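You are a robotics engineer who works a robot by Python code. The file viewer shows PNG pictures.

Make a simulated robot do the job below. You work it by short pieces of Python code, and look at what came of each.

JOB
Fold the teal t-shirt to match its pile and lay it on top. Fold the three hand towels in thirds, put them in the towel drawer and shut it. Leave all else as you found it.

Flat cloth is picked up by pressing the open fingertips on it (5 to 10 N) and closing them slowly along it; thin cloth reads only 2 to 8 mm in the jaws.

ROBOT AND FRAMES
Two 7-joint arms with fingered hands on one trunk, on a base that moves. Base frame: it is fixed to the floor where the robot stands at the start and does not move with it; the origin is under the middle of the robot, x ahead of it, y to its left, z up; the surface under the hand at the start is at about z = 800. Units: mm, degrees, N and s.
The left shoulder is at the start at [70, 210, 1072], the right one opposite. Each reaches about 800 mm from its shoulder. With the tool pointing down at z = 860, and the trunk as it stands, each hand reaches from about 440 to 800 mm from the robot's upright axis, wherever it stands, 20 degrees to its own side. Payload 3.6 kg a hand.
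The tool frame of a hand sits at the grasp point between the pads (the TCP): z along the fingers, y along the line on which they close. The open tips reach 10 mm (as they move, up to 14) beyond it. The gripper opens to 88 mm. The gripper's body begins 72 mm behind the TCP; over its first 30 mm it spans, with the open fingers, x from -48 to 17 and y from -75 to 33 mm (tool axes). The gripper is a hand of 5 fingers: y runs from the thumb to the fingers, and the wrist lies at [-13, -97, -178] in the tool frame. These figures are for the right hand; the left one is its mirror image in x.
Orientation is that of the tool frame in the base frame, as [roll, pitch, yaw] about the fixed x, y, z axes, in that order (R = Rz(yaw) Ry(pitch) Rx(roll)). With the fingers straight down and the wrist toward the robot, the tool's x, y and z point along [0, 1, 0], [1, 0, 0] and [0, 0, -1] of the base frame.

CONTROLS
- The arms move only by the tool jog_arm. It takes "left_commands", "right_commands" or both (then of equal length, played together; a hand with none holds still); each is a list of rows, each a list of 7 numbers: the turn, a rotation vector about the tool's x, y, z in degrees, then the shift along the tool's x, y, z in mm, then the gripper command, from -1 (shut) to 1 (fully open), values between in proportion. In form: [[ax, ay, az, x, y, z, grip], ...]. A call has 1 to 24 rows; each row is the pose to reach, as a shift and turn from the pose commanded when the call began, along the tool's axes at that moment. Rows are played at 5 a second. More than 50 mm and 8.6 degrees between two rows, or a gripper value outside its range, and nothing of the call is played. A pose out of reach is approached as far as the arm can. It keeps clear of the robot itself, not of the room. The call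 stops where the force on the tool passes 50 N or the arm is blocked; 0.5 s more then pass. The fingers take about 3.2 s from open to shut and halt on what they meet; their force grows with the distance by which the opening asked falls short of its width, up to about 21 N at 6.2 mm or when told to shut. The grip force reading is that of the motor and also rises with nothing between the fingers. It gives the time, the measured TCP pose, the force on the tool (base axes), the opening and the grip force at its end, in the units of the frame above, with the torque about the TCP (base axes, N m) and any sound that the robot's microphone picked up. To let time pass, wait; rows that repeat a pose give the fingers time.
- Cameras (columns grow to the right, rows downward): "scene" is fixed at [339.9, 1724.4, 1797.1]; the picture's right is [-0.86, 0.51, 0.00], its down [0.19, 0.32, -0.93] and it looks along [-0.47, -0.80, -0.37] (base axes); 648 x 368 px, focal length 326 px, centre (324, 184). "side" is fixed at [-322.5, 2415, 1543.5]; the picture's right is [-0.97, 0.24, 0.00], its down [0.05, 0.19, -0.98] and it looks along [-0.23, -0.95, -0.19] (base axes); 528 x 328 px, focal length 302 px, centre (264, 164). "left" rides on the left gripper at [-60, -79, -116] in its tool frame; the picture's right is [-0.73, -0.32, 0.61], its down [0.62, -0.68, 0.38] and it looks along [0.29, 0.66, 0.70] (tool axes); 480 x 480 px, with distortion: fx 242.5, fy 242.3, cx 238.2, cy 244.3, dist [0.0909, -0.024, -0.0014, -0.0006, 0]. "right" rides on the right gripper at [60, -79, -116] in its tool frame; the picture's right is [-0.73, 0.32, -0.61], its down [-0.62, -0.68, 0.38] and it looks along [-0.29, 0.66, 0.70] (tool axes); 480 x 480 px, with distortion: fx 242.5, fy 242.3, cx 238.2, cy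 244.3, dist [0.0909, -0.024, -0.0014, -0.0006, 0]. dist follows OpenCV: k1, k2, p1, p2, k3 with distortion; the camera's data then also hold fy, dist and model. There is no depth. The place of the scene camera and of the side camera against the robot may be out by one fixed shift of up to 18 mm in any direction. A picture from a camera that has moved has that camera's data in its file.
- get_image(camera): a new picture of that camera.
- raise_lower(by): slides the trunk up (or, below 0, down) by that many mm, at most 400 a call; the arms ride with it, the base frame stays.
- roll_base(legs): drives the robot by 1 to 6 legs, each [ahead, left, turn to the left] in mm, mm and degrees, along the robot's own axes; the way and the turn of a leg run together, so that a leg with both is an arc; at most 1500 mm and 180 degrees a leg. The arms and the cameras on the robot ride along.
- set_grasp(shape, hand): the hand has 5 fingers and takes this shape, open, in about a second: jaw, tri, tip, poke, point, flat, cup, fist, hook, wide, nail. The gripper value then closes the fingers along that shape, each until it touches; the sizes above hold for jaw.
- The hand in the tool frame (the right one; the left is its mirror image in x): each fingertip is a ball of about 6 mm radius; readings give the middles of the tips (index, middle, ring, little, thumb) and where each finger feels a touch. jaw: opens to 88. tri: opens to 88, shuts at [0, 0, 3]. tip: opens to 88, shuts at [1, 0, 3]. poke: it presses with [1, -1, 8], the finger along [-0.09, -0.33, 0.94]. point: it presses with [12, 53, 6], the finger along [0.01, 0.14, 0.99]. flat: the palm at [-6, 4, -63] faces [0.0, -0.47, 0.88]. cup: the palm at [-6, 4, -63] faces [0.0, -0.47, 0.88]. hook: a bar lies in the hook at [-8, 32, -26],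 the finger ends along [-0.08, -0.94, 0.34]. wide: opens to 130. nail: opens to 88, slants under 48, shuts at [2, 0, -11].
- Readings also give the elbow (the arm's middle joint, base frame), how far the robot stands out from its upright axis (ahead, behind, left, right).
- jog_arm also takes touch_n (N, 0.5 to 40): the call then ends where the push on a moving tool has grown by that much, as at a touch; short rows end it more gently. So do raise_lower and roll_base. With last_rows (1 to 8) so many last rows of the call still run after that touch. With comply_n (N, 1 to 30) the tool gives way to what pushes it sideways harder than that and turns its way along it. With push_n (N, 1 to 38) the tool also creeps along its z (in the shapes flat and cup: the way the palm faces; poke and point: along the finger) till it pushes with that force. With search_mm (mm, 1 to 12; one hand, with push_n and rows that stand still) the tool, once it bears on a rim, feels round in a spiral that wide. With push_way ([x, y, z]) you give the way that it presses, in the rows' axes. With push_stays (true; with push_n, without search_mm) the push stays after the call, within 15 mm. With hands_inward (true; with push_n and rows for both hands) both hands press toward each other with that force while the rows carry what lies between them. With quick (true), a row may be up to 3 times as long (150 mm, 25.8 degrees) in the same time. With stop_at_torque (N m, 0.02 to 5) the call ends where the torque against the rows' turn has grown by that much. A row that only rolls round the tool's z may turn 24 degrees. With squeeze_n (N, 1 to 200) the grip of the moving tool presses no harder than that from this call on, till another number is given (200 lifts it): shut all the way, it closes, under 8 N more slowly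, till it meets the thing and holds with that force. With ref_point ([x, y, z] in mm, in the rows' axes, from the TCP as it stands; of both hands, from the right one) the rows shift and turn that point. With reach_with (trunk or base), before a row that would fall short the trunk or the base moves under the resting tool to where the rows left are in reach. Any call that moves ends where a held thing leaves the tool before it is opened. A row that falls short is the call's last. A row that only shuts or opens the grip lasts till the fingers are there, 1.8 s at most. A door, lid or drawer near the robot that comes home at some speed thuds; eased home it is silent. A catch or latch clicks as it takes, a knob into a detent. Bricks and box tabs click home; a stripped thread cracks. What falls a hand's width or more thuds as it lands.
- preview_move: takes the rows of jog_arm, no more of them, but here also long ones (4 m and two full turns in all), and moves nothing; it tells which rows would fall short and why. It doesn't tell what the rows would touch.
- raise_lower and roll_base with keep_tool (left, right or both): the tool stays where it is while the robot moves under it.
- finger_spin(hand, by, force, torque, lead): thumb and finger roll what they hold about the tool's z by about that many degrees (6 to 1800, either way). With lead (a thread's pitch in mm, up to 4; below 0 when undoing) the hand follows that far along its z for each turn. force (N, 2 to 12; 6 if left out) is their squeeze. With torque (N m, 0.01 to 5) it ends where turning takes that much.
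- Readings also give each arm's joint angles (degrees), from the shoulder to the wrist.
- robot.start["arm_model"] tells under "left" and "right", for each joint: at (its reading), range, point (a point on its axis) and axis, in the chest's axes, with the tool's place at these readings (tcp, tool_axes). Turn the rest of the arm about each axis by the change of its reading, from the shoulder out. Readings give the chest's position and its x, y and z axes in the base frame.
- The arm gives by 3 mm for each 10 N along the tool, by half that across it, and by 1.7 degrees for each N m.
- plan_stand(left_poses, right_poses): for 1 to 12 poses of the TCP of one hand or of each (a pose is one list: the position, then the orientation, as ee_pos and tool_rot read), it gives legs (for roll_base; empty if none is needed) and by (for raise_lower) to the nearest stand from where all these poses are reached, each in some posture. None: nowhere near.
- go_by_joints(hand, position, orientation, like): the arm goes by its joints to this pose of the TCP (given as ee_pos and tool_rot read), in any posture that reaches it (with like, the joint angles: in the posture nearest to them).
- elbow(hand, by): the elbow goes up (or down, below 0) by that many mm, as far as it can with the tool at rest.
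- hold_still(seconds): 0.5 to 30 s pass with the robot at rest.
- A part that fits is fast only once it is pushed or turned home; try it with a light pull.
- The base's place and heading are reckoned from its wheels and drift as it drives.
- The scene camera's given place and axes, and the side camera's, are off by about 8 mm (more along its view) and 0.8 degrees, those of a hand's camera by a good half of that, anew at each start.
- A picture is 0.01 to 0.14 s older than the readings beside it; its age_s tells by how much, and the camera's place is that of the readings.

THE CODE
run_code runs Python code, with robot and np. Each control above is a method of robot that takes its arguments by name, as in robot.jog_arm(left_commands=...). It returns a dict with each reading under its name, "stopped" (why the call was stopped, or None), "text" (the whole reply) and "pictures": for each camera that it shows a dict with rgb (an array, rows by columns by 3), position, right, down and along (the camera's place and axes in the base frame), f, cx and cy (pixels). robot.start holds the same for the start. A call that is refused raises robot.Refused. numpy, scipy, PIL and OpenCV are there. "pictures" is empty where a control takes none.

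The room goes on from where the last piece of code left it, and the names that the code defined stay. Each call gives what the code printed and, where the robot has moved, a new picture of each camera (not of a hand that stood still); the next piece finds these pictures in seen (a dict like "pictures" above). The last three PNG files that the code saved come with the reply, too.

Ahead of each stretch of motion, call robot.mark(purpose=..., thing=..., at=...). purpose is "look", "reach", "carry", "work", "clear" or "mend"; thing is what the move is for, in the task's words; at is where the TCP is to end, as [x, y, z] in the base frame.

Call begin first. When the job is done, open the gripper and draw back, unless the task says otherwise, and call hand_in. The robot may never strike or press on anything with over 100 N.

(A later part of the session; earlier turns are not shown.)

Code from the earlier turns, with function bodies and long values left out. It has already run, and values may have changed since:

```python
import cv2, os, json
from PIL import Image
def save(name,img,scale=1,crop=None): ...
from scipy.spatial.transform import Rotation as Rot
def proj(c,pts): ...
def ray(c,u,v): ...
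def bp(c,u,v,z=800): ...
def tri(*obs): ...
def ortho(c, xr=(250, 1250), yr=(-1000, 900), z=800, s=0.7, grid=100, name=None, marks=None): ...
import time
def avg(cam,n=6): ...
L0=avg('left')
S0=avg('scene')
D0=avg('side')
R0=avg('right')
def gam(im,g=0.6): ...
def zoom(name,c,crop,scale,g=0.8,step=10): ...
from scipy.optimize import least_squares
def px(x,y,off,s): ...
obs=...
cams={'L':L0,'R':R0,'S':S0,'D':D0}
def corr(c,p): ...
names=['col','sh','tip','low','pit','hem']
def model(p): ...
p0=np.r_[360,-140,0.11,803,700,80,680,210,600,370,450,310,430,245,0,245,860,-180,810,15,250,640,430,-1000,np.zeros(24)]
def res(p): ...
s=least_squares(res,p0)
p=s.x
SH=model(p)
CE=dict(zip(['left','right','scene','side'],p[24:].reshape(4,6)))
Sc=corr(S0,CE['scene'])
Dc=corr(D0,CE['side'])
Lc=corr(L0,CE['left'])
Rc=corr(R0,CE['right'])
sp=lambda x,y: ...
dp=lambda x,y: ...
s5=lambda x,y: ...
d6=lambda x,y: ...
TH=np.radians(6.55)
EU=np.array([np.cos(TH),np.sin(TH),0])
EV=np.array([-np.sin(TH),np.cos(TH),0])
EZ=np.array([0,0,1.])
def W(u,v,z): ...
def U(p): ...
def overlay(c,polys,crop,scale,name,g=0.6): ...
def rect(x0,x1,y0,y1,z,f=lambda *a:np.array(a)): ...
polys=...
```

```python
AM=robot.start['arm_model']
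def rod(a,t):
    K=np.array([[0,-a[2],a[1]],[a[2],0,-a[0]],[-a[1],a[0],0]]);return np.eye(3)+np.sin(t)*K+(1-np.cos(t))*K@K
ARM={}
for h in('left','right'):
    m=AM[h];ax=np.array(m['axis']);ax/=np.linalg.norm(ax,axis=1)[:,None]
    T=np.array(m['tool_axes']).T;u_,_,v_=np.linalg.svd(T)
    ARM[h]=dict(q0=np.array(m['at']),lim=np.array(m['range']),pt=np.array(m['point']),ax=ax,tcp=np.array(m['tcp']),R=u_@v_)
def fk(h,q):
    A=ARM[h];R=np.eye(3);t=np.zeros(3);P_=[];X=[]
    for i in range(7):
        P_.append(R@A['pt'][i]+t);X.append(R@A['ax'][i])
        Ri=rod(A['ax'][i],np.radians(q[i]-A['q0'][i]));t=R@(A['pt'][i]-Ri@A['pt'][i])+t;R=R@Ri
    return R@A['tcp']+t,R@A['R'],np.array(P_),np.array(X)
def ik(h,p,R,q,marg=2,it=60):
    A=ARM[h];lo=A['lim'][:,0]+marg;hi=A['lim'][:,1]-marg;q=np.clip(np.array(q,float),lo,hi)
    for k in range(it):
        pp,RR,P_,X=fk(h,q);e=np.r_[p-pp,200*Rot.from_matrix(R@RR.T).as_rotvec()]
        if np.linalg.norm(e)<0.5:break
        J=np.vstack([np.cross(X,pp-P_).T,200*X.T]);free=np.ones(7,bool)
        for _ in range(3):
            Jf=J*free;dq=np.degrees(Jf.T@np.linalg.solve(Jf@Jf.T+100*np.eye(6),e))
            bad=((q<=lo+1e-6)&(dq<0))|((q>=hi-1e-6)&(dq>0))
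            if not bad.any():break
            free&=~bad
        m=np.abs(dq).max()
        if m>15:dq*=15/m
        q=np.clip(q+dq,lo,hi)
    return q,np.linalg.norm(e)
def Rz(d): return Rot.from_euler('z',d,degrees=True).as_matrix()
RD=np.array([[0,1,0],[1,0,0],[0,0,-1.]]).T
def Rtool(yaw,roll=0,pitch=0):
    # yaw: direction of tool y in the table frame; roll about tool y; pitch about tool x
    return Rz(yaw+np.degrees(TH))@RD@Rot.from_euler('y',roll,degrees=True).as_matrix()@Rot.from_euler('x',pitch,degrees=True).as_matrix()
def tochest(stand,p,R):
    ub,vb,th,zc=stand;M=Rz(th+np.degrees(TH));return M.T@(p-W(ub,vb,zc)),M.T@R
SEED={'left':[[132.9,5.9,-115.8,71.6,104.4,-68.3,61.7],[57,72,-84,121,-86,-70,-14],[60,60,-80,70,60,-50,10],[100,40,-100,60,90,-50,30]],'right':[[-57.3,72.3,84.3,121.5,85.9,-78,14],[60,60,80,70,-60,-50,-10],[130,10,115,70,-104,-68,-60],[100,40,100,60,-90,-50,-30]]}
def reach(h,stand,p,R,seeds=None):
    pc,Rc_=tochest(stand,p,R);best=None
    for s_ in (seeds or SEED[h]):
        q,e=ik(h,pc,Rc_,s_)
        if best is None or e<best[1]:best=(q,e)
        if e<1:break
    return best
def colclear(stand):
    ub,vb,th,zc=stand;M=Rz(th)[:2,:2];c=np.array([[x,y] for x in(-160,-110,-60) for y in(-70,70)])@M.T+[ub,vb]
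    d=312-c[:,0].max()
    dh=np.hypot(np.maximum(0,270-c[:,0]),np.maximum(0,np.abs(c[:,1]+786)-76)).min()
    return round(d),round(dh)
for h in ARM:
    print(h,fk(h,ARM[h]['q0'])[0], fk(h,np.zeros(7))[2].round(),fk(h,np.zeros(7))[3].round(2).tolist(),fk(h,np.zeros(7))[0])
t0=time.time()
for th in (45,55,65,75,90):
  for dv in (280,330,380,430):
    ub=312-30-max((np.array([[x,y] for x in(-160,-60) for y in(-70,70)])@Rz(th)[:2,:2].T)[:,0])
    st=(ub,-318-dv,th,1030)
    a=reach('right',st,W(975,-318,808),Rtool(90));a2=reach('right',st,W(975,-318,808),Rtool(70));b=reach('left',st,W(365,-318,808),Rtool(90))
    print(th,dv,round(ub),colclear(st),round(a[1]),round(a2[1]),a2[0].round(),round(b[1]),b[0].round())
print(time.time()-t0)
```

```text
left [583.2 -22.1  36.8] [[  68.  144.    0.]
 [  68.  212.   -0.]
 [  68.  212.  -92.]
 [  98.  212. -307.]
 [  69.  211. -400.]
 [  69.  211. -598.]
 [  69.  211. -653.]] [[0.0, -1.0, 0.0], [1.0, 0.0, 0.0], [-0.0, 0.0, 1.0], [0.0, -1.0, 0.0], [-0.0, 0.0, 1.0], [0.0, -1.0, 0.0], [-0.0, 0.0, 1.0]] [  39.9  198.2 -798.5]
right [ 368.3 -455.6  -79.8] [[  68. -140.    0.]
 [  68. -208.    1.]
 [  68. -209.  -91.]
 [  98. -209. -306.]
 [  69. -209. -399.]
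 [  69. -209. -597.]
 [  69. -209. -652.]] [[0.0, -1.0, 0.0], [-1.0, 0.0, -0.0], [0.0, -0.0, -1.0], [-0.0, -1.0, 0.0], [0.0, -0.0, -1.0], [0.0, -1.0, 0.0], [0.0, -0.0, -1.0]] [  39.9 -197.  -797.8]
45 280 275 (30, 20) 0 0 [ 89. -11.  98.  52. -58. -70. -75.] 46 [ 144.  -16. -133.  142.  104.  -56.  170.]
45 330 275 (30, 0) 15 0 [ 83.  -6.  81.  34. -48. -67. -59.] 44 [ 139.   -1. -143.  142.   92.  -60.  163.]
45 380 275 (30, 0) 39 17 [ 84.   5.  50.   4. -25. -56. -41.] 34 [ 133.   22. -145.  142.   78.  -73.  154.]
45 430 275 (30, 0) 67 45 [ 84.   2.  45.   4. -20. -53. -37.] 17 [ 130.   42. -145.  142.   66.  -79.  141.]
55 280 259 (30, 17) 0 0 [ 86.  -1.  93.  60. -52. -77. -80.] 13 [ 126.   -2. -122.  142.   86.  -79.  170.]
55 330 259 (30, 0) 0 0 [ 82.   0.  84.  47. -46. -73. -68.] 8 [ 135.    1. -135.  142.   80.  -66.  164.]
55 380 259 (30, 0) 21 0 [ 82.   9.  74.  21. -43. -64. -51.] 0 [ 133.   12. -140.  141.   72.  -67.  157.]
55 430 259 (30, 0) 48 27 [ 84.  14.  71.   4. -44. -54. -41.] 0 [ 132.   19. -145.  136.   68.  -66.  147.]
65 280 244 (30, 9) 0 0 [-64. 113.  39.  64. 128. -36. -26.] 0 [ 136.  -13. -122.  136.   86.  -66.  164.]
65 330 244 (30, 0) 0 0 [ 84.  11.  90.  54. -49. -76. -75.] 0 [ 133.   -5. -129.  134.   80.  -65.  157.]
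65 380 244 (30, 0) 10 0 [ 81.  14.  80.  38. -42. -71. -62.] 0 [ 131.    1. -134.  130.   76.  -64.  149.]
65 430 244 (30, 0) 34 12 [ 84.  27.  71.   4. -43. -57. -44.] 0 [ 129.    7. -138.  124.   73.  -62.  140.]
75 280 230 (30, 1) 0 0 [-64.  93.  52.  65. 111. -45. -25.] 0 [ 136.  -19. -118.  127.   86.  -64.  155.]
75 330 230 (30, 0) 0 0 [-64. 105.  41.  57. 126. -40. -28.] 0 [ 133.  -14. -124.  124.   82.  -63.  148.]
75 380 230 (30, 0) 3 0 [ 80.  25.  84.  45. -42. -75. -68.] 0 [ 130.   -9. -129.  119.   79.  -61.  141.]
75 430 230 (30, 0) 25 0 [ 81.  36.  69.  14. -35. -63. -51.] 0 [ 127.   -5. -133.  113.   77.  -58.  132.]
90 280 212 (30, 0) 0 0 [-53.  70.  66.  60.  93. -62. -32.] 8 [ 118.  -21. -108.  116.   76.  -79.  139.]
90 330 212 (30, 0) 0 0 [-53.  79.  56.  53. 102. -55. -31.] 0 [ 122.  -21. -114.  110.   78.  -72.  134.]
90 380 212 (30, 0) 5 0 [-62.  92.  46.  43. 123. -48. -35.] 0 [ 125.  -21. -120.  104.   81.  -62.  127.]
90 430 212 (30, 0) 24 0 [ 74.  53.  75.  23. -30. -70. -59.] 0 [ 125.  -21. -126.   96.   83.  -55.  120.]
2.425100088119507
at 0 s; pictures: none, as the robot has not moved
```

```python
def ikm(h,p,R,q,it=40):
    # IK, then slide along the null space away from the joint limits
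    A=ARM[h];lo,hi=A['lim'].T
    q,e=ik(h,p,R,q,marg=0.5)
    if e>2: return q,e,-e
    best=(q.copy(),e,np.minimum(q-lo,hi-q).min())
    for k in range(it):
        pp,RR,P_,X=fk(h,q);J=np.vstack([np.cross(X,pp-P_).T,200*X.T]);n=np.linalg.svd(J)[2][-1]
        g=np.exp(-(q-lo)/6)-np.exp(-(hi-q)/6);d=n@g
        q2,e2=ik(h,p,R,q+n*np.sign(d)*(4 if k<15 else 1.5),marg=0.5,it=8)
        if e2>2:break
        q=q2;m=np.minimum(q-lo,hi-q).min()
        if m>best[2]:best=(q.copy(),e2,m)
    return best
def ubmax(th,cl=30): return 312-cl-max((np.array([[x,y] for x in(-160,-60) for y in(-70,70)])@Rz(th)[:2,:2].T)[:,0])
QL=[125,-15,-120,115,80,-62,140];QR=[-53,79,56,53,102,-55,-31]
for th in (65,75,85):
  for zc in (1020,1100):
    for dv in (300,350,400):
        st=(ubmax(th),-50-dv,th,zc);o=[]
        for yw in (90,70):
            a=ikm('right',*tochest(st,W(975,-50,808),Rtool(yw)),QR,25);o+=[round(a[2])]
        for yw in (90,70,50):
            b=ikm('left',*tochest(st,W(365,-50,808),Rtool(yw)),QL,25);o+=[round(b[2])]
        print(th,zc,dv,o,a[0].round(),b[0].round())
```

```text
65 1020 300 [-7, 8, 8, 2, -9] [-58. 122.  21.  61. 151. -33. -36.] [ 136.    2. -131.  144.   54.  -53.  137.]
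65 1020 350 [-25, -3, 11, 6, 3] [-66. 132.  20.  51. 164. -33. -40.] [ 131.   14. -135.  141.   49.  -54.  126.]
65 1020 400 [-46, -25, 14, 11, 9] [-66. 138.  17.  52. 164. -28. -34.] [ 129.   21. -138.  135.   49.  -49.  115.]
65 1100 300 [-37, -16, 4, 7, 3] [-66. 124.  17.  64. 164. -20. -46.] [ 118.   -3. -140.  141.   35.  -65.  148.]
65 1100 350 [-56, -36, 11, 10, 7] [-66. 132.  14.  65. 164. -15. -38.] [ 112.   13. -138.  137.   33.  -63.  130.]
65 1100 400 [-77, -58, 10, 12, 13] [-66. 138.  11.  64. 164. -12. -31.] [ 106.   27. -132.  131.   34.  -61.  112.]
75 1020 300 [6, 27, 10, 12, 8] [-39. 105.  12.  62. 135. -38. -32.] [ 128.   -0. -123.  136.   55.  -56.  126.]
75 1020 350 [-10, 9, 14, 16, 13] [-57. 115.  20.  53. 150. -37. -37.] [ 127.    5. -127.  131.   53.  -50.  118.]
75 1020 400 [-28, -7, 18, 21, 20] [-66. 124.  18.  44. 164. -36. -40.] [ 121.   13. -126.  124.   55.  -50.  103.]
75 1100 300 [-19, 2, 6, 11, 12] [-64. 108.  19.  57. 158. -28. -50.] [ 117.   -9. -133.  132.   39.  -59.  138.]
75 1100 350 [-36, -15, 11, 16, 17] [-66. 116.  16.  57. 164. -23. -46.] [ 108.    6. -130.  127.   39.  -60.  119.]
75 1100 400 [-56, -36, 14, 17, 22] [-66. 122.  13.  58. 164. -18. -40.] [ 101.   16. -124.  120.   40.  -59.  102.]
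85 1020 300 [20, 22, 4, 10, 17] [-41.  79.  49.  60.  95. -59. -27.] [ 121.   -6. -115.  127.   57.  -57.  114.]
85 1020 350 [0, 36, 8, 15, 23] [-27.  96.   7.  52. 126. -45. -33.] [ 117.    0. -117.  121.   57.  -54.  103.]
85 1020 400 [-17, 5, 11, 19, 28] [-61. 109.  21.  39. 154. -43. -42.] [ 112.    5. -116.  114.   59.  -53.   90.]
85 1100 300 [-8, 35, 0, 8, 16] [-30.  79.  23.  55. 107. -46. -35.] [ 103.   -7. -122.  123.   42.  -65.  115.]
85 1100 350 [-22, 0, 6, 13, 22] [-66. 102.  18.  46. 164. -33. -54.] [ 101.   -1. -121.  117.   42.  -59.  105.]
85 1100 400 [-40, -19, 9, 17, 26] [-66. 108.  16.  49. 164. -27. -47.] [  99.    3. -120.  110.   45.  -54.   95.]
at 0 s; pictures: none, as the robot has not moved
```

```python
from scipy.spatial.transform import Slerp
ST=dict(robot.start); GR={'left':1.0,'right':1.0}
ODO=np.zeros(3)   # true = Rz(ODO[2]) @ told + ODO[:2]
def t2w(p): return Rz(ODO[2])@np.asarray(p,float)+np.r_[ODO[:2],0]
def w2t(p): return Rz(-ODO[2])@(np.asarray(p,float)-np.r_[ODO[:2],0])
def upd(r):
    ST.update({k:v for k,v in r.items() if k!='pictures'});return r
def pose(h): return t2w(ST[h+'_ee_pos']),Rz(ODO[2])@Rot.from_euler('xyz',ST[h+'_tool_rot'],degrees=True).as_matrix()
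def stand():
    x,y,a=ST['robot x, y, heading'];p=U(t2w([x,y,0]));return np.array([p[0],p[1],a+ODO[2]-np.degrees(TH),ST['chest position'][2]])
def fix(c,name):
    c=corr(c,CE[name])
    if name in('left','right'):
        M=Rz(ODO[2]);c['position']=t2w(c['position'])
        for k in('right','down','along'):c[k]=M@c[k]
    return c
def cam(name,n=1): return fix(avg(name,n),name)
def g_(w): return float(np.clip(w/44-1,-1,1))
def show():
    print('t',ST['t'],'stopped',ST['stopped'],'stand',stand())
    for h in('left','right'):
        p,R=pose(h);M=Rz(-np.degrees(TH))@R
        print(h,U(p),'yaw %.0f'%np.degrees(np.arctan2(M[1,1],M[0,1])),'z',M[:,2].round(2).tolist(),'F',U(np.array(ST[h+'_force'])),'w',ST[h+'_gripper_width'],'gf',ST[h+'_gripper_force'],'q',np.round(ST[h+'_joint angles']).astype(int).tolist())
def dense(p0,R0_,g0,wps,n):
    # wps: list of (p,R,g); n: rows per stretch
    out=[];pa,Ra,ga=p0,R0_,g0
    for (p,R,g),k in zip(wps,n):
        p=pa if p is None else p;R=Ra if R is None else R;g=ga if g is None else g
        rv=Rot.from_matrix(Ra.T@R).as_rotvec()
        for i in range(1,k+1):
            s=i/k;out.append((pa+(p-pa)*s,Ra@Rot.from_rotvec(rv*s).as_matrix(),ga+(g-ga)*s))
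        pa,Ra,ga=p,R,g
    return out
def counts(hw,step,ang,start=None):
    n=None
    for h,wps in hw.items():
        pa,Ra=start[h] if start else pose(h);m=[]
        for p,R,g in wps:
            p=pa if p is None else p;R=Ra if R is None else R
            m.append(max(1,int(np.ceil(max(np.linalg.norm(p-pa)/step,np.degrees(Rot.from_matrix(Ra.T@R).magnitude())/ang)-1e-6))));pa,Ra=p,R
        n=m if n is None else [max(a,b) for a,b in zip(n,m)]
    return n
def torows(h,ps):
    p0,R0_=pose(h)
    return [[*map(float,np.degrees(Rot.from_matrix(R0_.T@R).as_rotvec())),*map(float,R0_.T@(p-p0)),float(np.clip(g,-1,1))] for p,R,g in ps]
def go(left=None,right=None,step=42,ang=7.5,n=None,quiet=False,preview=False,**kw):
    hw={h:w for h,w in(('left',left),('right',right)) if w}
    n=n or counts(hw,step,ang)
    D={h:dense(*pose(h),GR[h],w,n) for h,w in hw.items()};N=sum(n)
    if preview:
        idx=np.unique(np.linspace(0,N-1,min(N,24)).round().astype(int))
        r=robot.preview_move(**{h+'_commands':torows(h,[d[i] for i in idx]) for h,d in D.items()});print(N,r['text']);return r
    k=-(-N//24);sz=-(-N//k)
    for i in range(0,N,sz):
        r=upd(robot.jog_arm(**{h+'_commands':torows(h,d[i:i+sz]) for h,d in D.items()},**kw))
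        for h,d in D.items():GR[h]=d[i:i+sz][-1][2]
        if r['stopped']:break
    if not quiet:show()
    return r
def leg(a,b):
    th=b[2]-a[2];d=Rz(-a[2]-th/2)[:2,:2]@(np.array(b[:2])-a[:2]);t=np.radians(th)/2
    d=d*(t/np.sin(t) if abs(t)>1e-6 else 1);return [float(d[0]),float(d[1]),float(th)]
def legpath(a,l,k=20):
    out=[]
    for s in np.linspace(0,1,k+1):
        t=np.radians(l[2]*s)/2;d=Rz(a[2]+l[2]*s/2)[:2,:2]@np.array(l[:2])*s*(np.sin(t)/t if abs(t)>1e-6 else 1)
        out.append((a[0]+d[0],a[1]+d[1],a[2]+l[2]*s,0))
    return out
def drive(*tg,quiet=False,**kw):
    a=stand();L=[]
    for b in tg:L.append(leg(a,b));a=np.array(b,float)
    r=upd(robot.roll_base(legs=L,**kw))
    if not quiet:show()
    return r
def lift(by,quiet=False,**kw):
    r=upd(robot.raise_lower(by=float(by),**kw))
    if not quiet:show()
    return r
def mark(purpose,thing,at): robot.mark(purpose=purpose,thing=thing,at=[float(round(x)) for x in w2t(at)])
def tortho(c,ur=(280,1120),vr=(-700,650),z=802,s=1.0,grid=50,name=None,marks=None,g=0.8):
    c=dict(c);M=Rz(-np.degrees(TH))
    for k in('position','right','down','along'):c[k]=M@c[k]
    c['rgb']=gam(c['rgb'],g);return ortho(c,ur,vr,z,s,grid,name,marks)
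def virt(st,p,R):
    # a pose for a planned stand, as seen from the present stand
    pc,Rc_=tochest(st,p,R);s=stand();M=Rz(s[2]+np.degrees(TH));return W(s[0],s[1],s[3])+M@pc,M@Rc_
show()
st1=(ubmax(82,32),-385,82,1010);print(st1)
l=leg(stand(),st1);print(l,[(round(a[0]),round(a[1]),colclear(a)) for a in legpath(stand(),l,8)])
print('rear table corners',U(bp(Sc,317,208,760)),U(bp(Sc,402,182,760)),U(bp(Sc,329,297,0)),'side table legs',U(bp(Sc,265,233,0)), U(bp(Dc,*d6(1348,665),0)))
def vw(st,u,v,z,R,g=None): return (*virt(st,W(u,v,z),R),g)
go(left=[vw(st1,365,-50,900,Rtool(70)),vw(st1,365,-50,806,Rtool(70))],right=[vw(st1,960,-50,900,Rtool(72)),vw(st1,960,-50,806,Rtool(72))],preview=True);
```

```text
t 0.0 stopped None stand [   0.9   -1.8   -6.8 1071.5]
left [ 581.   -92.8 1105.6] yaw -6 z [-0.0, 0.0, -1.0] F [0. 0. 0.] w 87.7 gf 0.1 q [133, 6, -116, 72, 104, -68, 62]
right [ 317.6 -498.6  988.4] yaw -7 z [-0.0, 0.0, -1.0] F [0. 0. 0.] w 87.7 gf 0.1 q [-57, 72, 84, 122, 86, -81, 14]
(np.float64(219.031621245694), -385, 82, 1010)
[-67.33046503211783, -483.7473137726383, 88.85] [(1, -2, (362, 728)), (-9, -62, (376, 664)), (-7, -123, (358, 595)), (7, -182, (328, 523)), (32, -238, (285, 450)), (67, -288, (232, 362)), (111, -330, (171, 273)), (162, -363, (103, 197)), (219, -385, (32, 157))]
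rear table corners [-700.6  -37.9  760. ] [-1586.2   -10.3   760. ] [-745.9   54.5    0. ] side table legs [ -802.6 -1135.4     0. ] [ -802.4 -1121.1     0. ]
10 every row is in reach
left fingertips at the last pose, as now bent (base frame): [[399.0, -116.0, 866.0], [403.0, -103.0, 865.0], [406.0, -89.0, 868.0], [406.0, -76.0, 884.0], [303.0, -90.0, 867.0]]
right fingertips at the last pose, as now bent (base frame): [[481.0, -694.0, 867.0], [479.0, -708.0, 866.0], [477.0, -722.0, 869.0], [472.0, -734.0, 885.0], [382.0, -681.0, 868.0]]
at 0 s; pictures: scene, side
```

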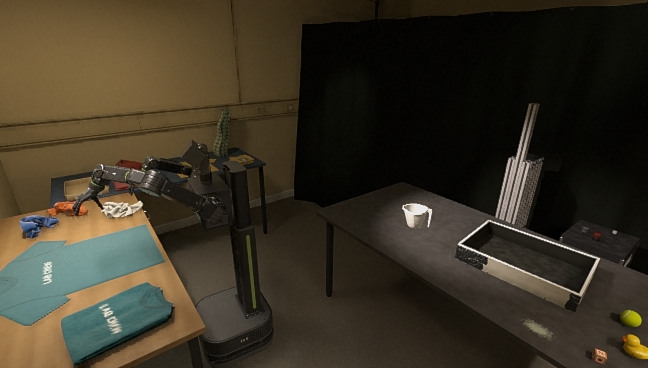

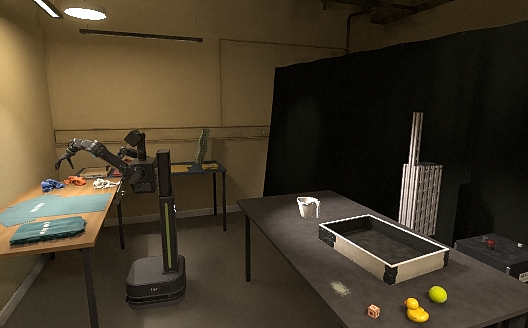

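```python
mark('reach','teal t-shirt',W(960,-50,806))
t0=time.time()
r=drive((208,-385,82));print(r['text'],time.time()-t0)
```

```text
t 8.5 stopped stopped in leg 1: the robot was blocked (the scanner: something stands in the base's way); the commanded pose is now the measured one stand [ 195.4 -378.8   80.4 1071.5]
left [ 322.3  196.5 1105.5] yaw 80 z [-0.0, -0.0, -1.0] F [-0.1 -0.1 -0.3] w 87.7 gf 0.0 q [133, 6, -116, 71, 104, -68, 62]
right [713.4 -88.6 988.5] yaw 80 z [-0.0, -0.0, -1.0] F [ 0.2  0.1 -0.1] w 87.7 gf 0.0 q [-57, 72, 84, 121, 86, -81, 14]
t: 8.5
left_ee_pos: [297.8, 232.0, 1105.5]
left_tool_rot: [-179.9, -0.1, 177.0]
left_force: [-0.1, -0.1, -0.3]
left_moment: [0.02, 0.0, 0.0]
left_gripper_width: 87.7
left_gripper_force: 0.0
left_shape: jaw
left_fingertips: [[-5.2, 49.1, 1.7], [9.1, 50.3, 3.9], [22.6, 49.9, -0.4], [36.2, 47.8, -16.5], [0.3, -49.9, 1.0]]
left_joint angles: [132.8, 5.8, -115.8, 71.4, 104.4, -68.4, 61.6]
left_elbow: [42.0, -38.0, 1272.0]
right_ee_pos: [718.8, -6.6, 988.5]
right_tool_rot: [-179.9, -0.1, 176.9]
right_force: [0.2, 0.1, -0.1]
right_moment: [-0.02, 0.02, 0.02]
right_gripper_width: 87.7
right_gripper_force: 0.0
right_shape: jaw
right_fingertips: [[5.2, 48.6, 2.6], [-8.8, 50.8, 3.1], [-22.3, 50.3, 0.1], [-35.4, 48.5, -15.8], [-0.4, -50.4, 1.0]]
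right_joint angles: [-57.2, 72.4, 84.3, 121.4, 86.0, -81.0, 14.0]
right_elbow: [752.0, -365.0, 1034.0]
trunk travel left (down, up): [-607.0, 333.0]
robot x, y, heading: [237.3, -354.0, 86.9]
stands out: [650.0, 270.0, 290.0, 570.0]
chest position: [242.2, -351.7, 1071.5]
chest axes: [[0.0539, 0.9985, -0.002], [-0.9985, 0.0539, 0.0017], [0.0019, 0.0019, 1.0]]
stops so far: 1
stopped in leg 1: the robot was blocked (the scanner: something stands in the base's way); the commanded pose is now the measured one 3.627596855163574
at 8 s; pictures: scene, right, left, side
```

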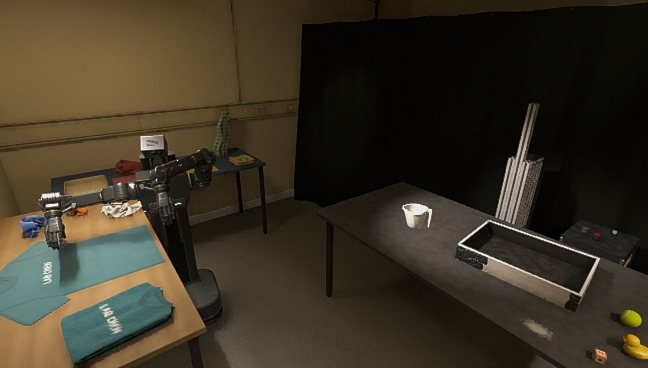

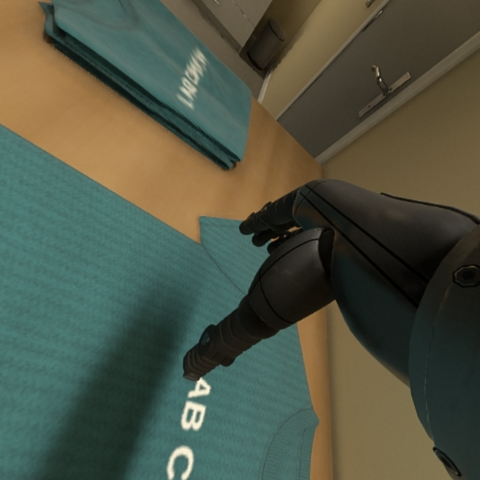

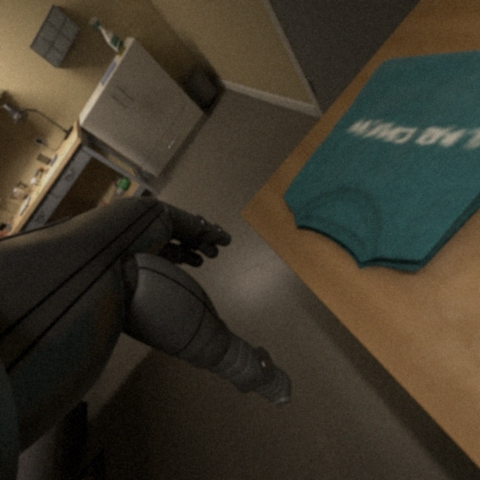

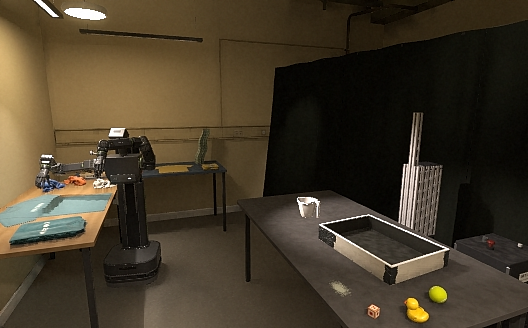

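```python
print(colclear(stand()))
L1=cam('left',3);R1=cam('right',2)
MK=[U(v) for v in SH.values()]+[U(np.array(q)) for q in([718.7,363.5,835],[654.9,622,835],[414.9,282.7,835],[347.5,537,835],[368.6,351,835],[331,491,835])]
tortho(R1,vr=(-400,700),name='a.png',marks=MK);tortho(L1,ur=(200,900),vr=(0,700),s=1.3,name='b.png',marks=MK);tortho(L1,ur=(300,850),vr=(150,650),z=834,s=1.8,name='c.png',marks=MK);
```

```text
(58, 165)
at 8 s; pictures: a.png, b.png, c.png
```

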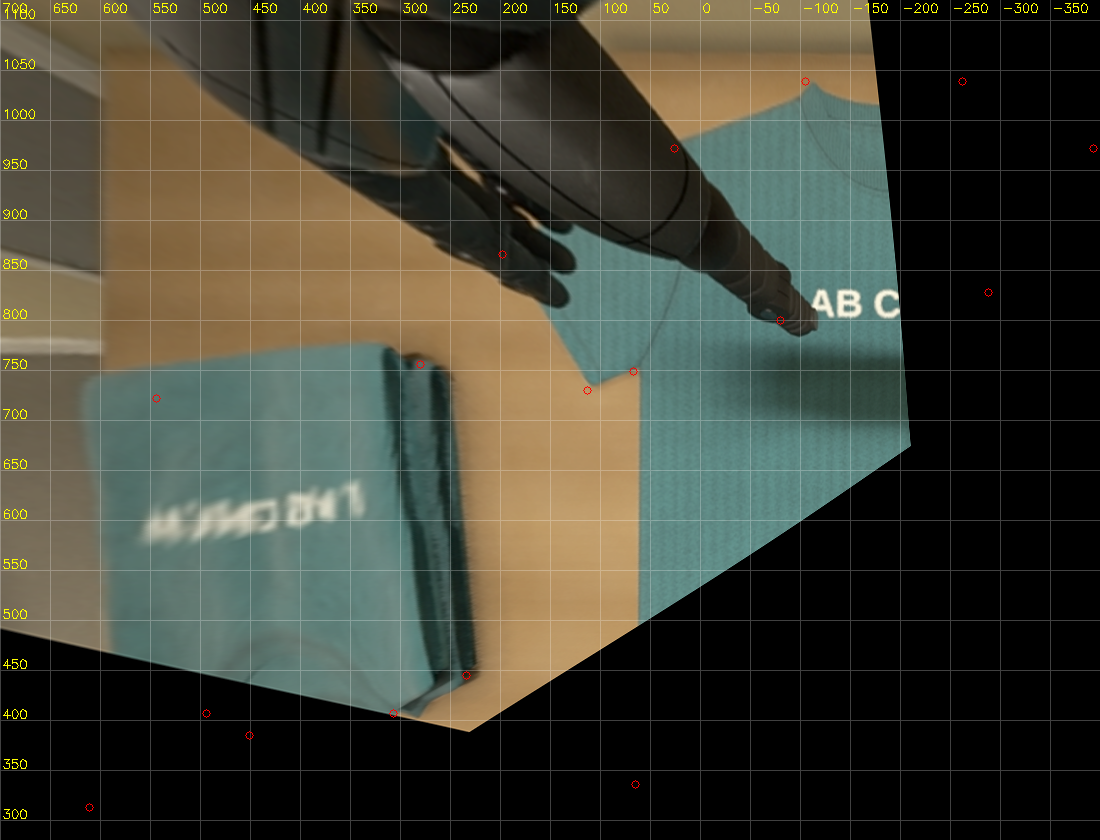

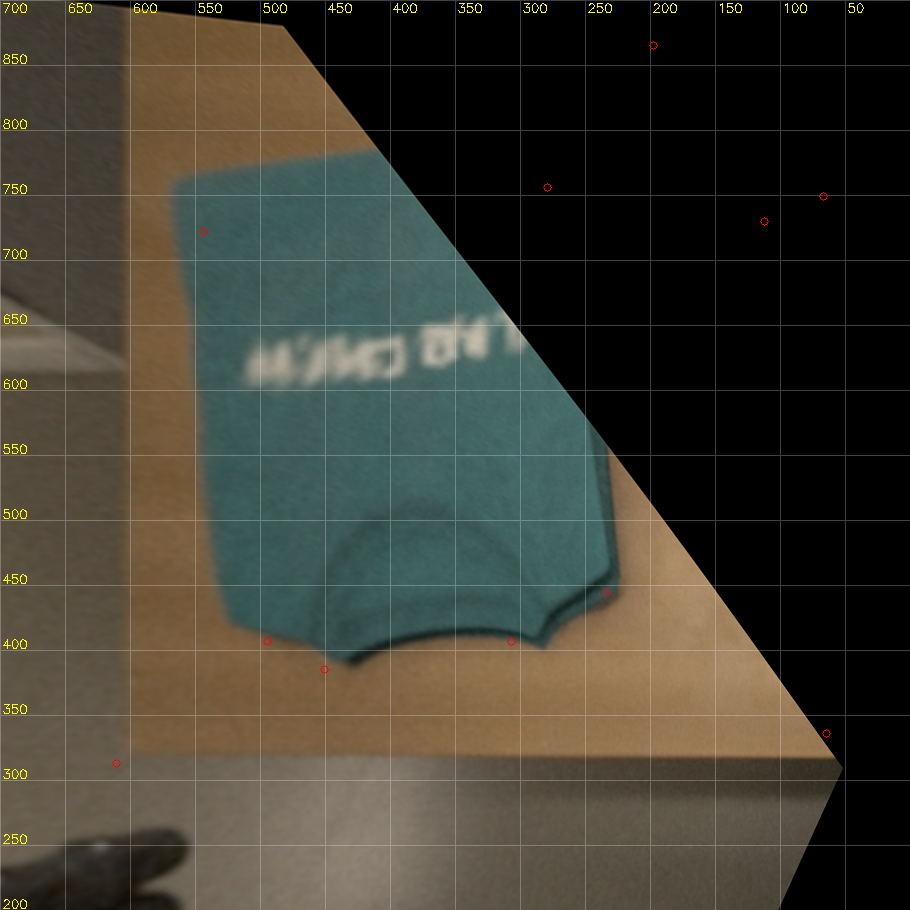

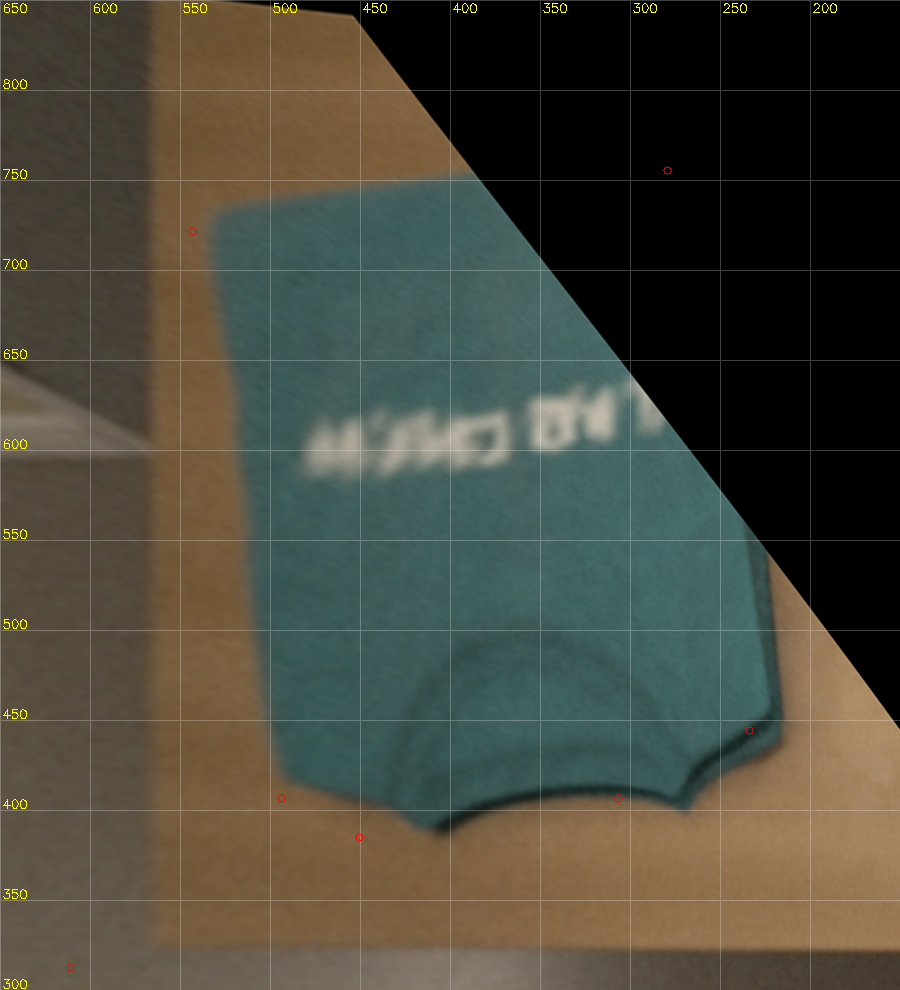

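```python
ODO[:2]=W(-3,6,0)[:2]
s=stand();print(s)
for zc in(1000,1030):
  st=(s[0],s[1],s[2],zc)
  for yw in(75,65):
    print(zc,yw,ikm('right',*tochest(st,W(960,-50,804),Rtool(yw)),QR,25),ikm('left',*tochest(st,W(365,-50,804),Rtool(yw)),QL,25))
st=(s[0],s[1],s[2],1000)
go(left=[vw(st,365,-50,860,Rtool(72)),vw(st,365,-50,800,Rtool(72)),vw(st,365,-50,990,Rtool(72))],right=[vw(st,960,-50,860,Rtool(72)),vw(st,960,-50,800,Rtool(72)),vw(st,960,-50,990,Rtool(72))],preview=True);
```

```text
[ 192.4 -372.8   80.4 1071.5]
1000 75 (array([-46.5, 102.9,  19.6,  46.7, 142.6, -48.1, -46.6]), np.float64(0.3420471582930346), np.float64(19.513499492480562)) (array([ 126.1,  -11.5, -114.4,  118. ,   75.2,  -66.7,  128.5]), np.float64(0.0011403694082469432), np.float64(11.497944046598207))
1000 65 (array([-33.7, 101. ,  10.5,  54.7, 128. , -42.3, -27. ]), np.float64(0.02408114018656976), np.float64(32.274781252699874)) (array([ 123.9,   -7.6, -114.3,  120.6,   68.8,  -63.9,  121.3]), np.float64(0.3496396232573581), np.float64(15.43300263811976))
1030 75 (array([-55. , 103.7,  21.1,  45.6, 150.8, -44.6, -51.5]), np.float64(0.32911644032555115), np.float64(10.96017787917205)) (array([ 120.9,  -13.1, -117. ,  117.3,   69.9,  -68.2,  131.4]), np.float64(0.34942339852814414), np.float64(9.906501449684761))
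1030 65 (array([-42.6, 102. ,  11.9,  53.8, 136.2, -37.5, -31.5]), np.float64(0.3912847505090369), np.float64(23.44649629613175)) (array([ 118.7,   -9.2, -116.9,  119.9,   63.3,  -65.4,  124.1]), np.float64(0.000748097905557338), np.float64(13.830077996813273))
15 every row is in reach
left fingertips at the last pose, as now bent (base frame): [[386.0, 32.0, 1060.0], [372.0, 36.0, 1059.0], [358.0, 39.0, 1062.0], [345.0, 39.0, 1078.0], [361.0, -64.0, 1061.0]]
right fingertips at the last pose, as now bent (base frame): [[967.0, 102.0, 1061.0], [981.0, 100.0, 1060.0], [994.0, 98.0, 1063.0], [1007.0, 93.0, 1079.0], [952.0, 4.0, 1062.0]]
at 8 s; pictures: scene, side
```

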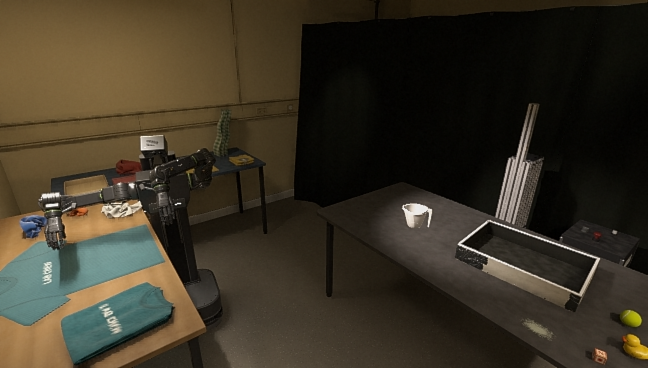

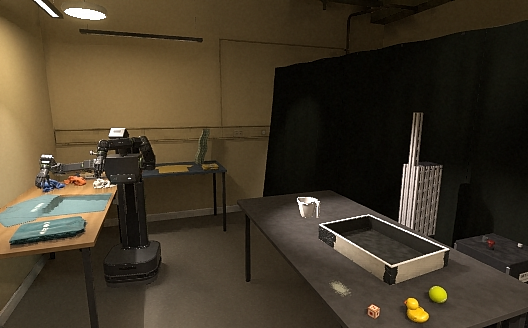

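```python
mark('reach','teal t-shirt',W(960,-50,850))
lift(-65,quiet=True)
go(left=[(W(365,-50,850),Rtool(74),g_(66))],right=[(W(960,-50,850),Rtool(74),g_(66))])
print(ST['left_fingertips'],ST['right_fingertips'])
L1=cam('left',2);R1=cam('right',1)
def tips(h):
    p,R=pose(h);return p+np.array(ST[h+'_fingertips'])@R.T
print(U(tips('left')),U(tips('right')))
tortho(R1,ur=(700,1100),vr=(-300,300),s=1.6,name='a.png',marks=MK+list(U(tips('right'))));tortho(L1,ur=(250,650),vr=(-300,300),s=1.6,name='b.png',marks=MK+list(U(tips('left'))));
```

```text
t 12.9 stopped None stand [ 192.5 -372.8   80.4 1006.9]
left [363.8 -50.2 849.9] yaw 74 z [0.0, 0.0, -1.0] F [ 0.6  0.  -0.1] w 66.0 gf 0.0 q [126, -5, -107, 121, 78, -73, 123]
right [959.1 -50.8 850.1] yaw 74 z [-0.0, -0.0, -1.0] F [ 0.2  0.3 -0.1] w 51.4 gf 0.1 q [-56, 94, 56, 53, 110, -59, -32]
[[-5.2, 38.6, 4.0], [8.7, 39.3, 3.1], [23.3, 40.5, -0.4], [35.7, 38.6, -11.6], [-0.3, -40.3, 2.1]] [[4.0, 31.4, 5.4], [-8.8, 33.7, 2.8], [-22.9, 39.4, 0.7], [-36.3, 37.3, -11.0], [0.7, -20.7, 3.2]]
[[379.5 -14.5 845.9]
 [366.3 -10.  846.8]
 [352.6  -4.8 850.3]
 [340.1  -3.2 861.5]
 [352.9 -89.  847.8]] [[ 963.8  -19.5  844.7]
 [ 976.8  -20.8  847.3]
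 [ 991.9  -19.2  849.4]
 [1004.2  -24.9  861.1]
 [ 952.8  -70.5  846.9]]
at 13 s; pictures: scene, right, left, side, a.png, b.png
```

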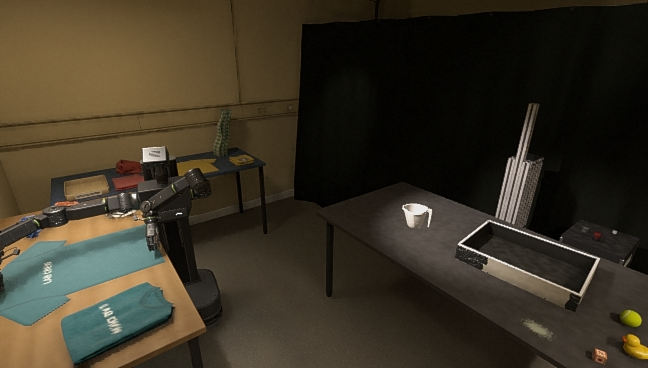

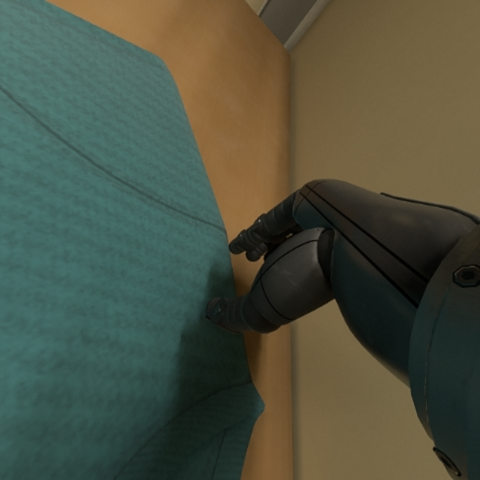

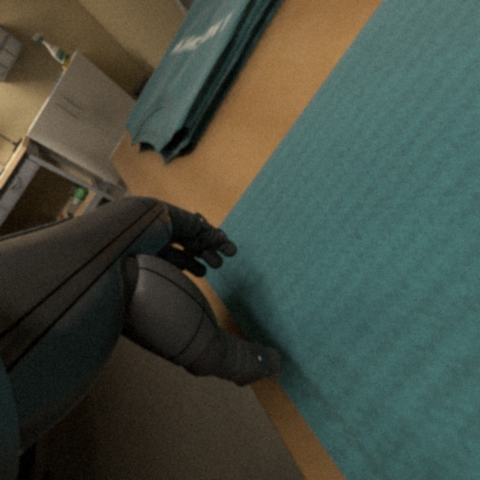

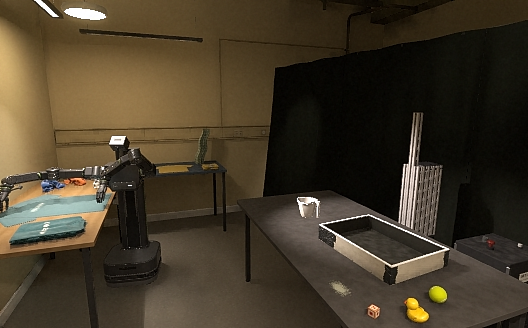

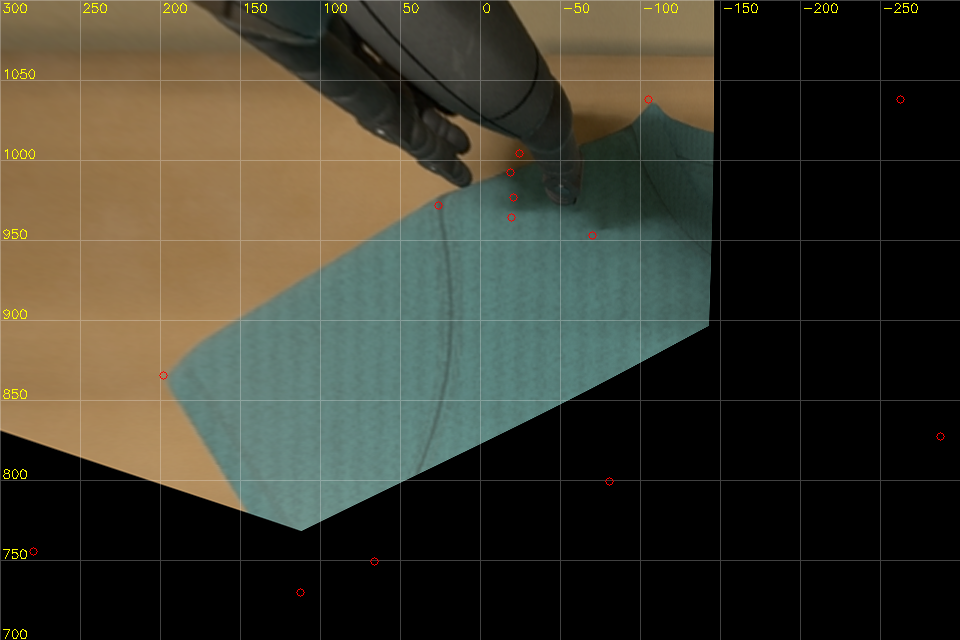

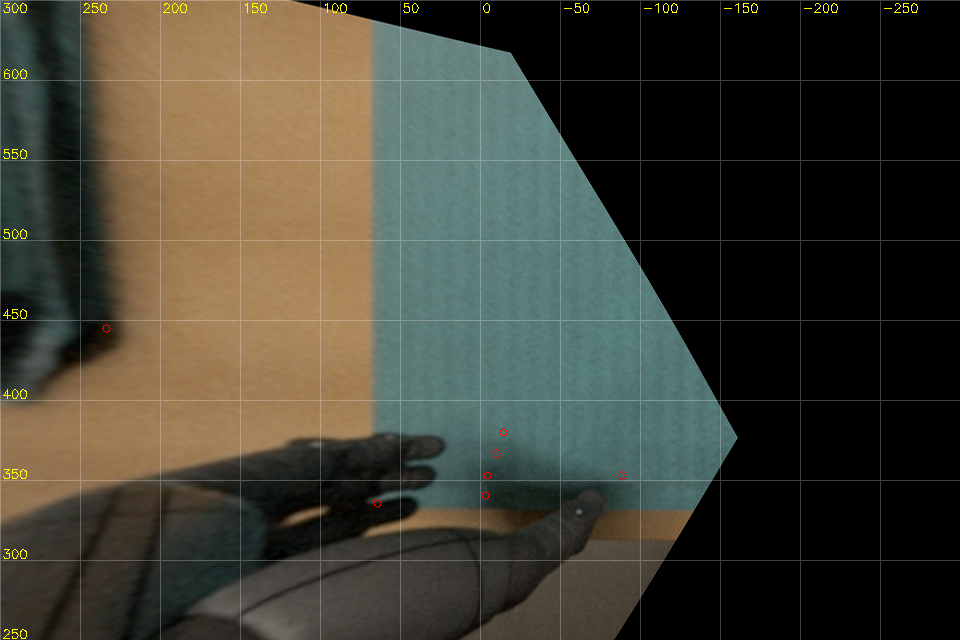

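```python
mark('reach','teal t-shirt',W(960,-50,811))
go(left=[(W(365,-49,817),None,None)],right=[(W(959,-50,817),None,None)],n=[2],quiet=True)
print(ST['right_gripper_width'],ST['right_fingertips'])
r=go(left=[(None,None,None)],right=[(None,None,None)],n=[5],push_n=7);print(r['text'])
```

```text
66.3 [[5.2, 38.7, 3.8], [-9.2, 39.2, 2.9], [-22.9, 39.4, 0.7], [-36.6, 39.0, -12.3], [0.5, -39.2, 2.8]]
t 15.7 stopped None stand [ 192.5 -372.8   80.4 1006.6]
left [365.  -49.3 810.8] yaw 74 z [0.0, 0.01, -1.0] F [0.5 1.  8.9] w 65.7 gf 0.1 q [115, -6, -108, 120, 68, -79, 125]
right [958.5 -49.8 810.7] yaw 74 z [0.0, 0.01, -1.0] F [ 1.  -0.4  6.2] w 65.5 gf 0.0 q [-55, 95, 44, 53, 120, -51, -36]
t: 15.7
left_ee_pos: [371.9, -13.0, 810.8]
left_tool_rot: [179.6, 0.0, 170.6]
left_force: [0.4, 1.1, 8.9]
left_mean force: [0.42, 0.47, 4.07]
left_moment: [0.16, 0.08, 0.04]
left_gripper_width: 65.7
left_gripper_force: 0.1
left_shape: jaw
left_fingertips: [[-5.1, 38.0, 2.9], [8.7, 39.3, 3.1], [23.3, 40.5, -0.4], [35.7, 38.6, -11.6], [-0.3, -40.3, 2.1]]
left_joint angles: [114.9, -5.9, -108.2, 120.1, 68.2, -79.0, 124.8]
left_elbow: [108.0, 2.0, 1126.0]
right_ee_pos: [961.6, 54.2, 810.7]
right_tool_rot: [179.7, 0.0, 170.6]
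right_force: [1.0, -0.3, 6.2]
right_mean force: [0.52, 0.04, 3.18]
right_moment: [0.01, -0.02, 0.0]
right_gripper_width: 65.5
right_gripper_force: 0.0
right_shape: jaw
right_fingertips: [[4.6, 38.8, 3.1], [-9.2, 39.2, 2.9], [-22.9, 39.4, 0.7], [-36.6, 39.0, -12.3], [-1.0, -39.8, 2.0]]
right_joint angles: [-54.7, 95.2, 44.4, 52.8, 119.6, -51.4, -35.8]
right_elbow: [760.1, -260.0, 1018.0]
left joints allow a turn about the tool's z of: [70.0, -30.0]
right joints allow a turn about the tool's z of: [110.0, -10.0]
trunk travel left (down, up): [-543.0, 397.0]
robot x, y, heading: [237.4, -354.0, 86.9]
stands out: [510.0, 270.0, 270.0, 760.0]
chest position: [241.9, -352.9, 1006.6]
chest axes: [[0.0539, 0.9985, -0.0009], [-0.9985, 0.0539, 0.0015], [0.0016, 0.0008, 1.0]]
stops so far: 1
at 16 s; pictures: scene, right, left, side
```

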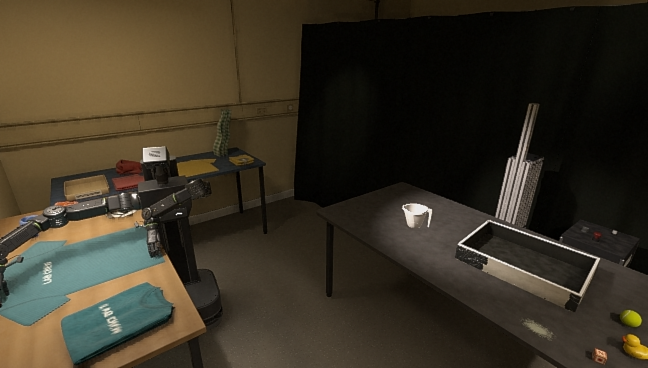

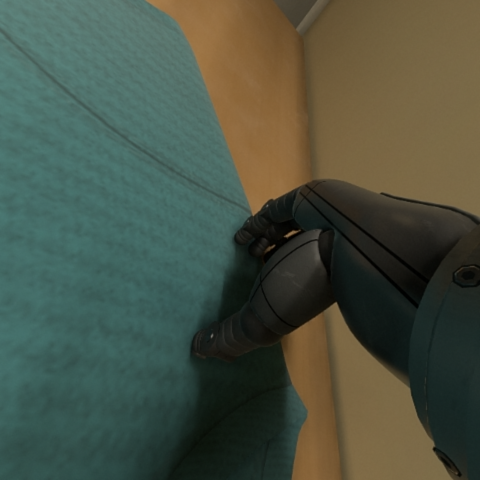

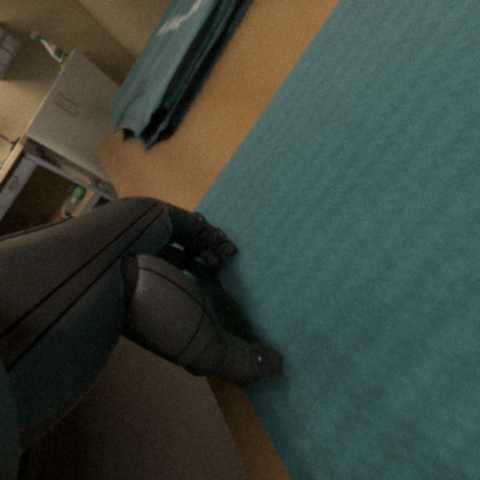

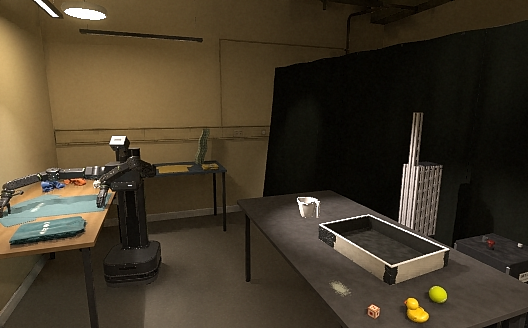

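```python
mark('work','teal t-shirt',W(960,-50,811))
t0=time.time()
r=go(left=[(None,None,-1),(None,None,-1)],right=[(None,None,-1),(None,None,-1)],n=[10,1],push_n=7);print(r['text'],time.time()-t0)
```

```text
t 21.5 stopped None stand [ 192.5 -372.8   80.4 1006.5]
left [364.6 -49.2 810.9] yaw 74 z [0.0, 0.0, -1.0] F [-0.5  0.4  7.4] w 8.5 gf 20.9 q [115, -6, -108, 120, 68, -79, 125]
right [958.3 -49.8 810.8] yaw 74 z [0.0, 0.01, -1.0] F [ 1.7 -0.4  8.1] w 10.4 gf 20.9 q [-55, 95, 44, 53, 120, -51, -36]
t: 21.5
left_ee_pos: [371.5, -12.9, 810.9]
left_tool_rot: [179.8, 0.1, 170.5]
left_force: [-0.5, 0.3, 7.4]
left_mean force: [0.46, 0.46, 6.73]
left_moment: [0.14, -0.03, 0.0]
left_gripper_width: 8.5
left_gripper_force: 20.9
left_shape: jaw
left_fingertips: [[-5.2, 11.3, 3.1], [10.1, 9.8, 3.2], [23.5, 8.5, 1.7], [36.3, 6.9, -9.8], [-0.8, -2.0, 0.5]]
left_joint angles: [114.8, -5.7, -108.2, 120.1, 68.2, -78.9, 124.6]
left_elbow: [107.0, 2.0, 1125.0]
right_ee_pos: [961.4, 54.2, 810.8]
right_tool_rot: [179.6, -0.1, 170.6]
right_force: [1.7, -0.2, 8.1]
right_mean force: [-0.04, 0.33, 6.74]
right_moment: [0.07, 0.04, -0.01]
right_gripper_width: 10.4
right_gripper_force: 20.9
right_shape: jaw
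right_fingertips: [[7.1, 10.4, 2.7], [-8.8, 11.6, 2.6], [-24.1, 9.4, 0.8], [-35.5, 9.4, -10.1], [2.0, -4.2, 0.5]]
right_joint angles: [-54.8, 95.3, 44.3, 52.7, 120.0, -51.2, -36.0]
right_elbow: [760.1, -260.0, 1018.0]
left joints allow a turn about the tool's z of: [70.0, -30.0]
right joints allow a turn about the tool's z of: [110.0, -10.0]
trunk travel left (down, up): [-543.0, 397.0]
robot x, y, heading: [237.4, -354.0, 86.9]
stands out: [490.0, 270.0, 270.0, 760.0]
chest position: [241.5, -353.1, 1006.5]
chest axes: [[0.054, 0.9985, -0.0007], [-0.9985, 0.054, 0.0011], [0.0011, 0.0006, 1.0]]
stops so far: 1 46.99804711341858
at 22 s; pictures: scene, right, left, side
```

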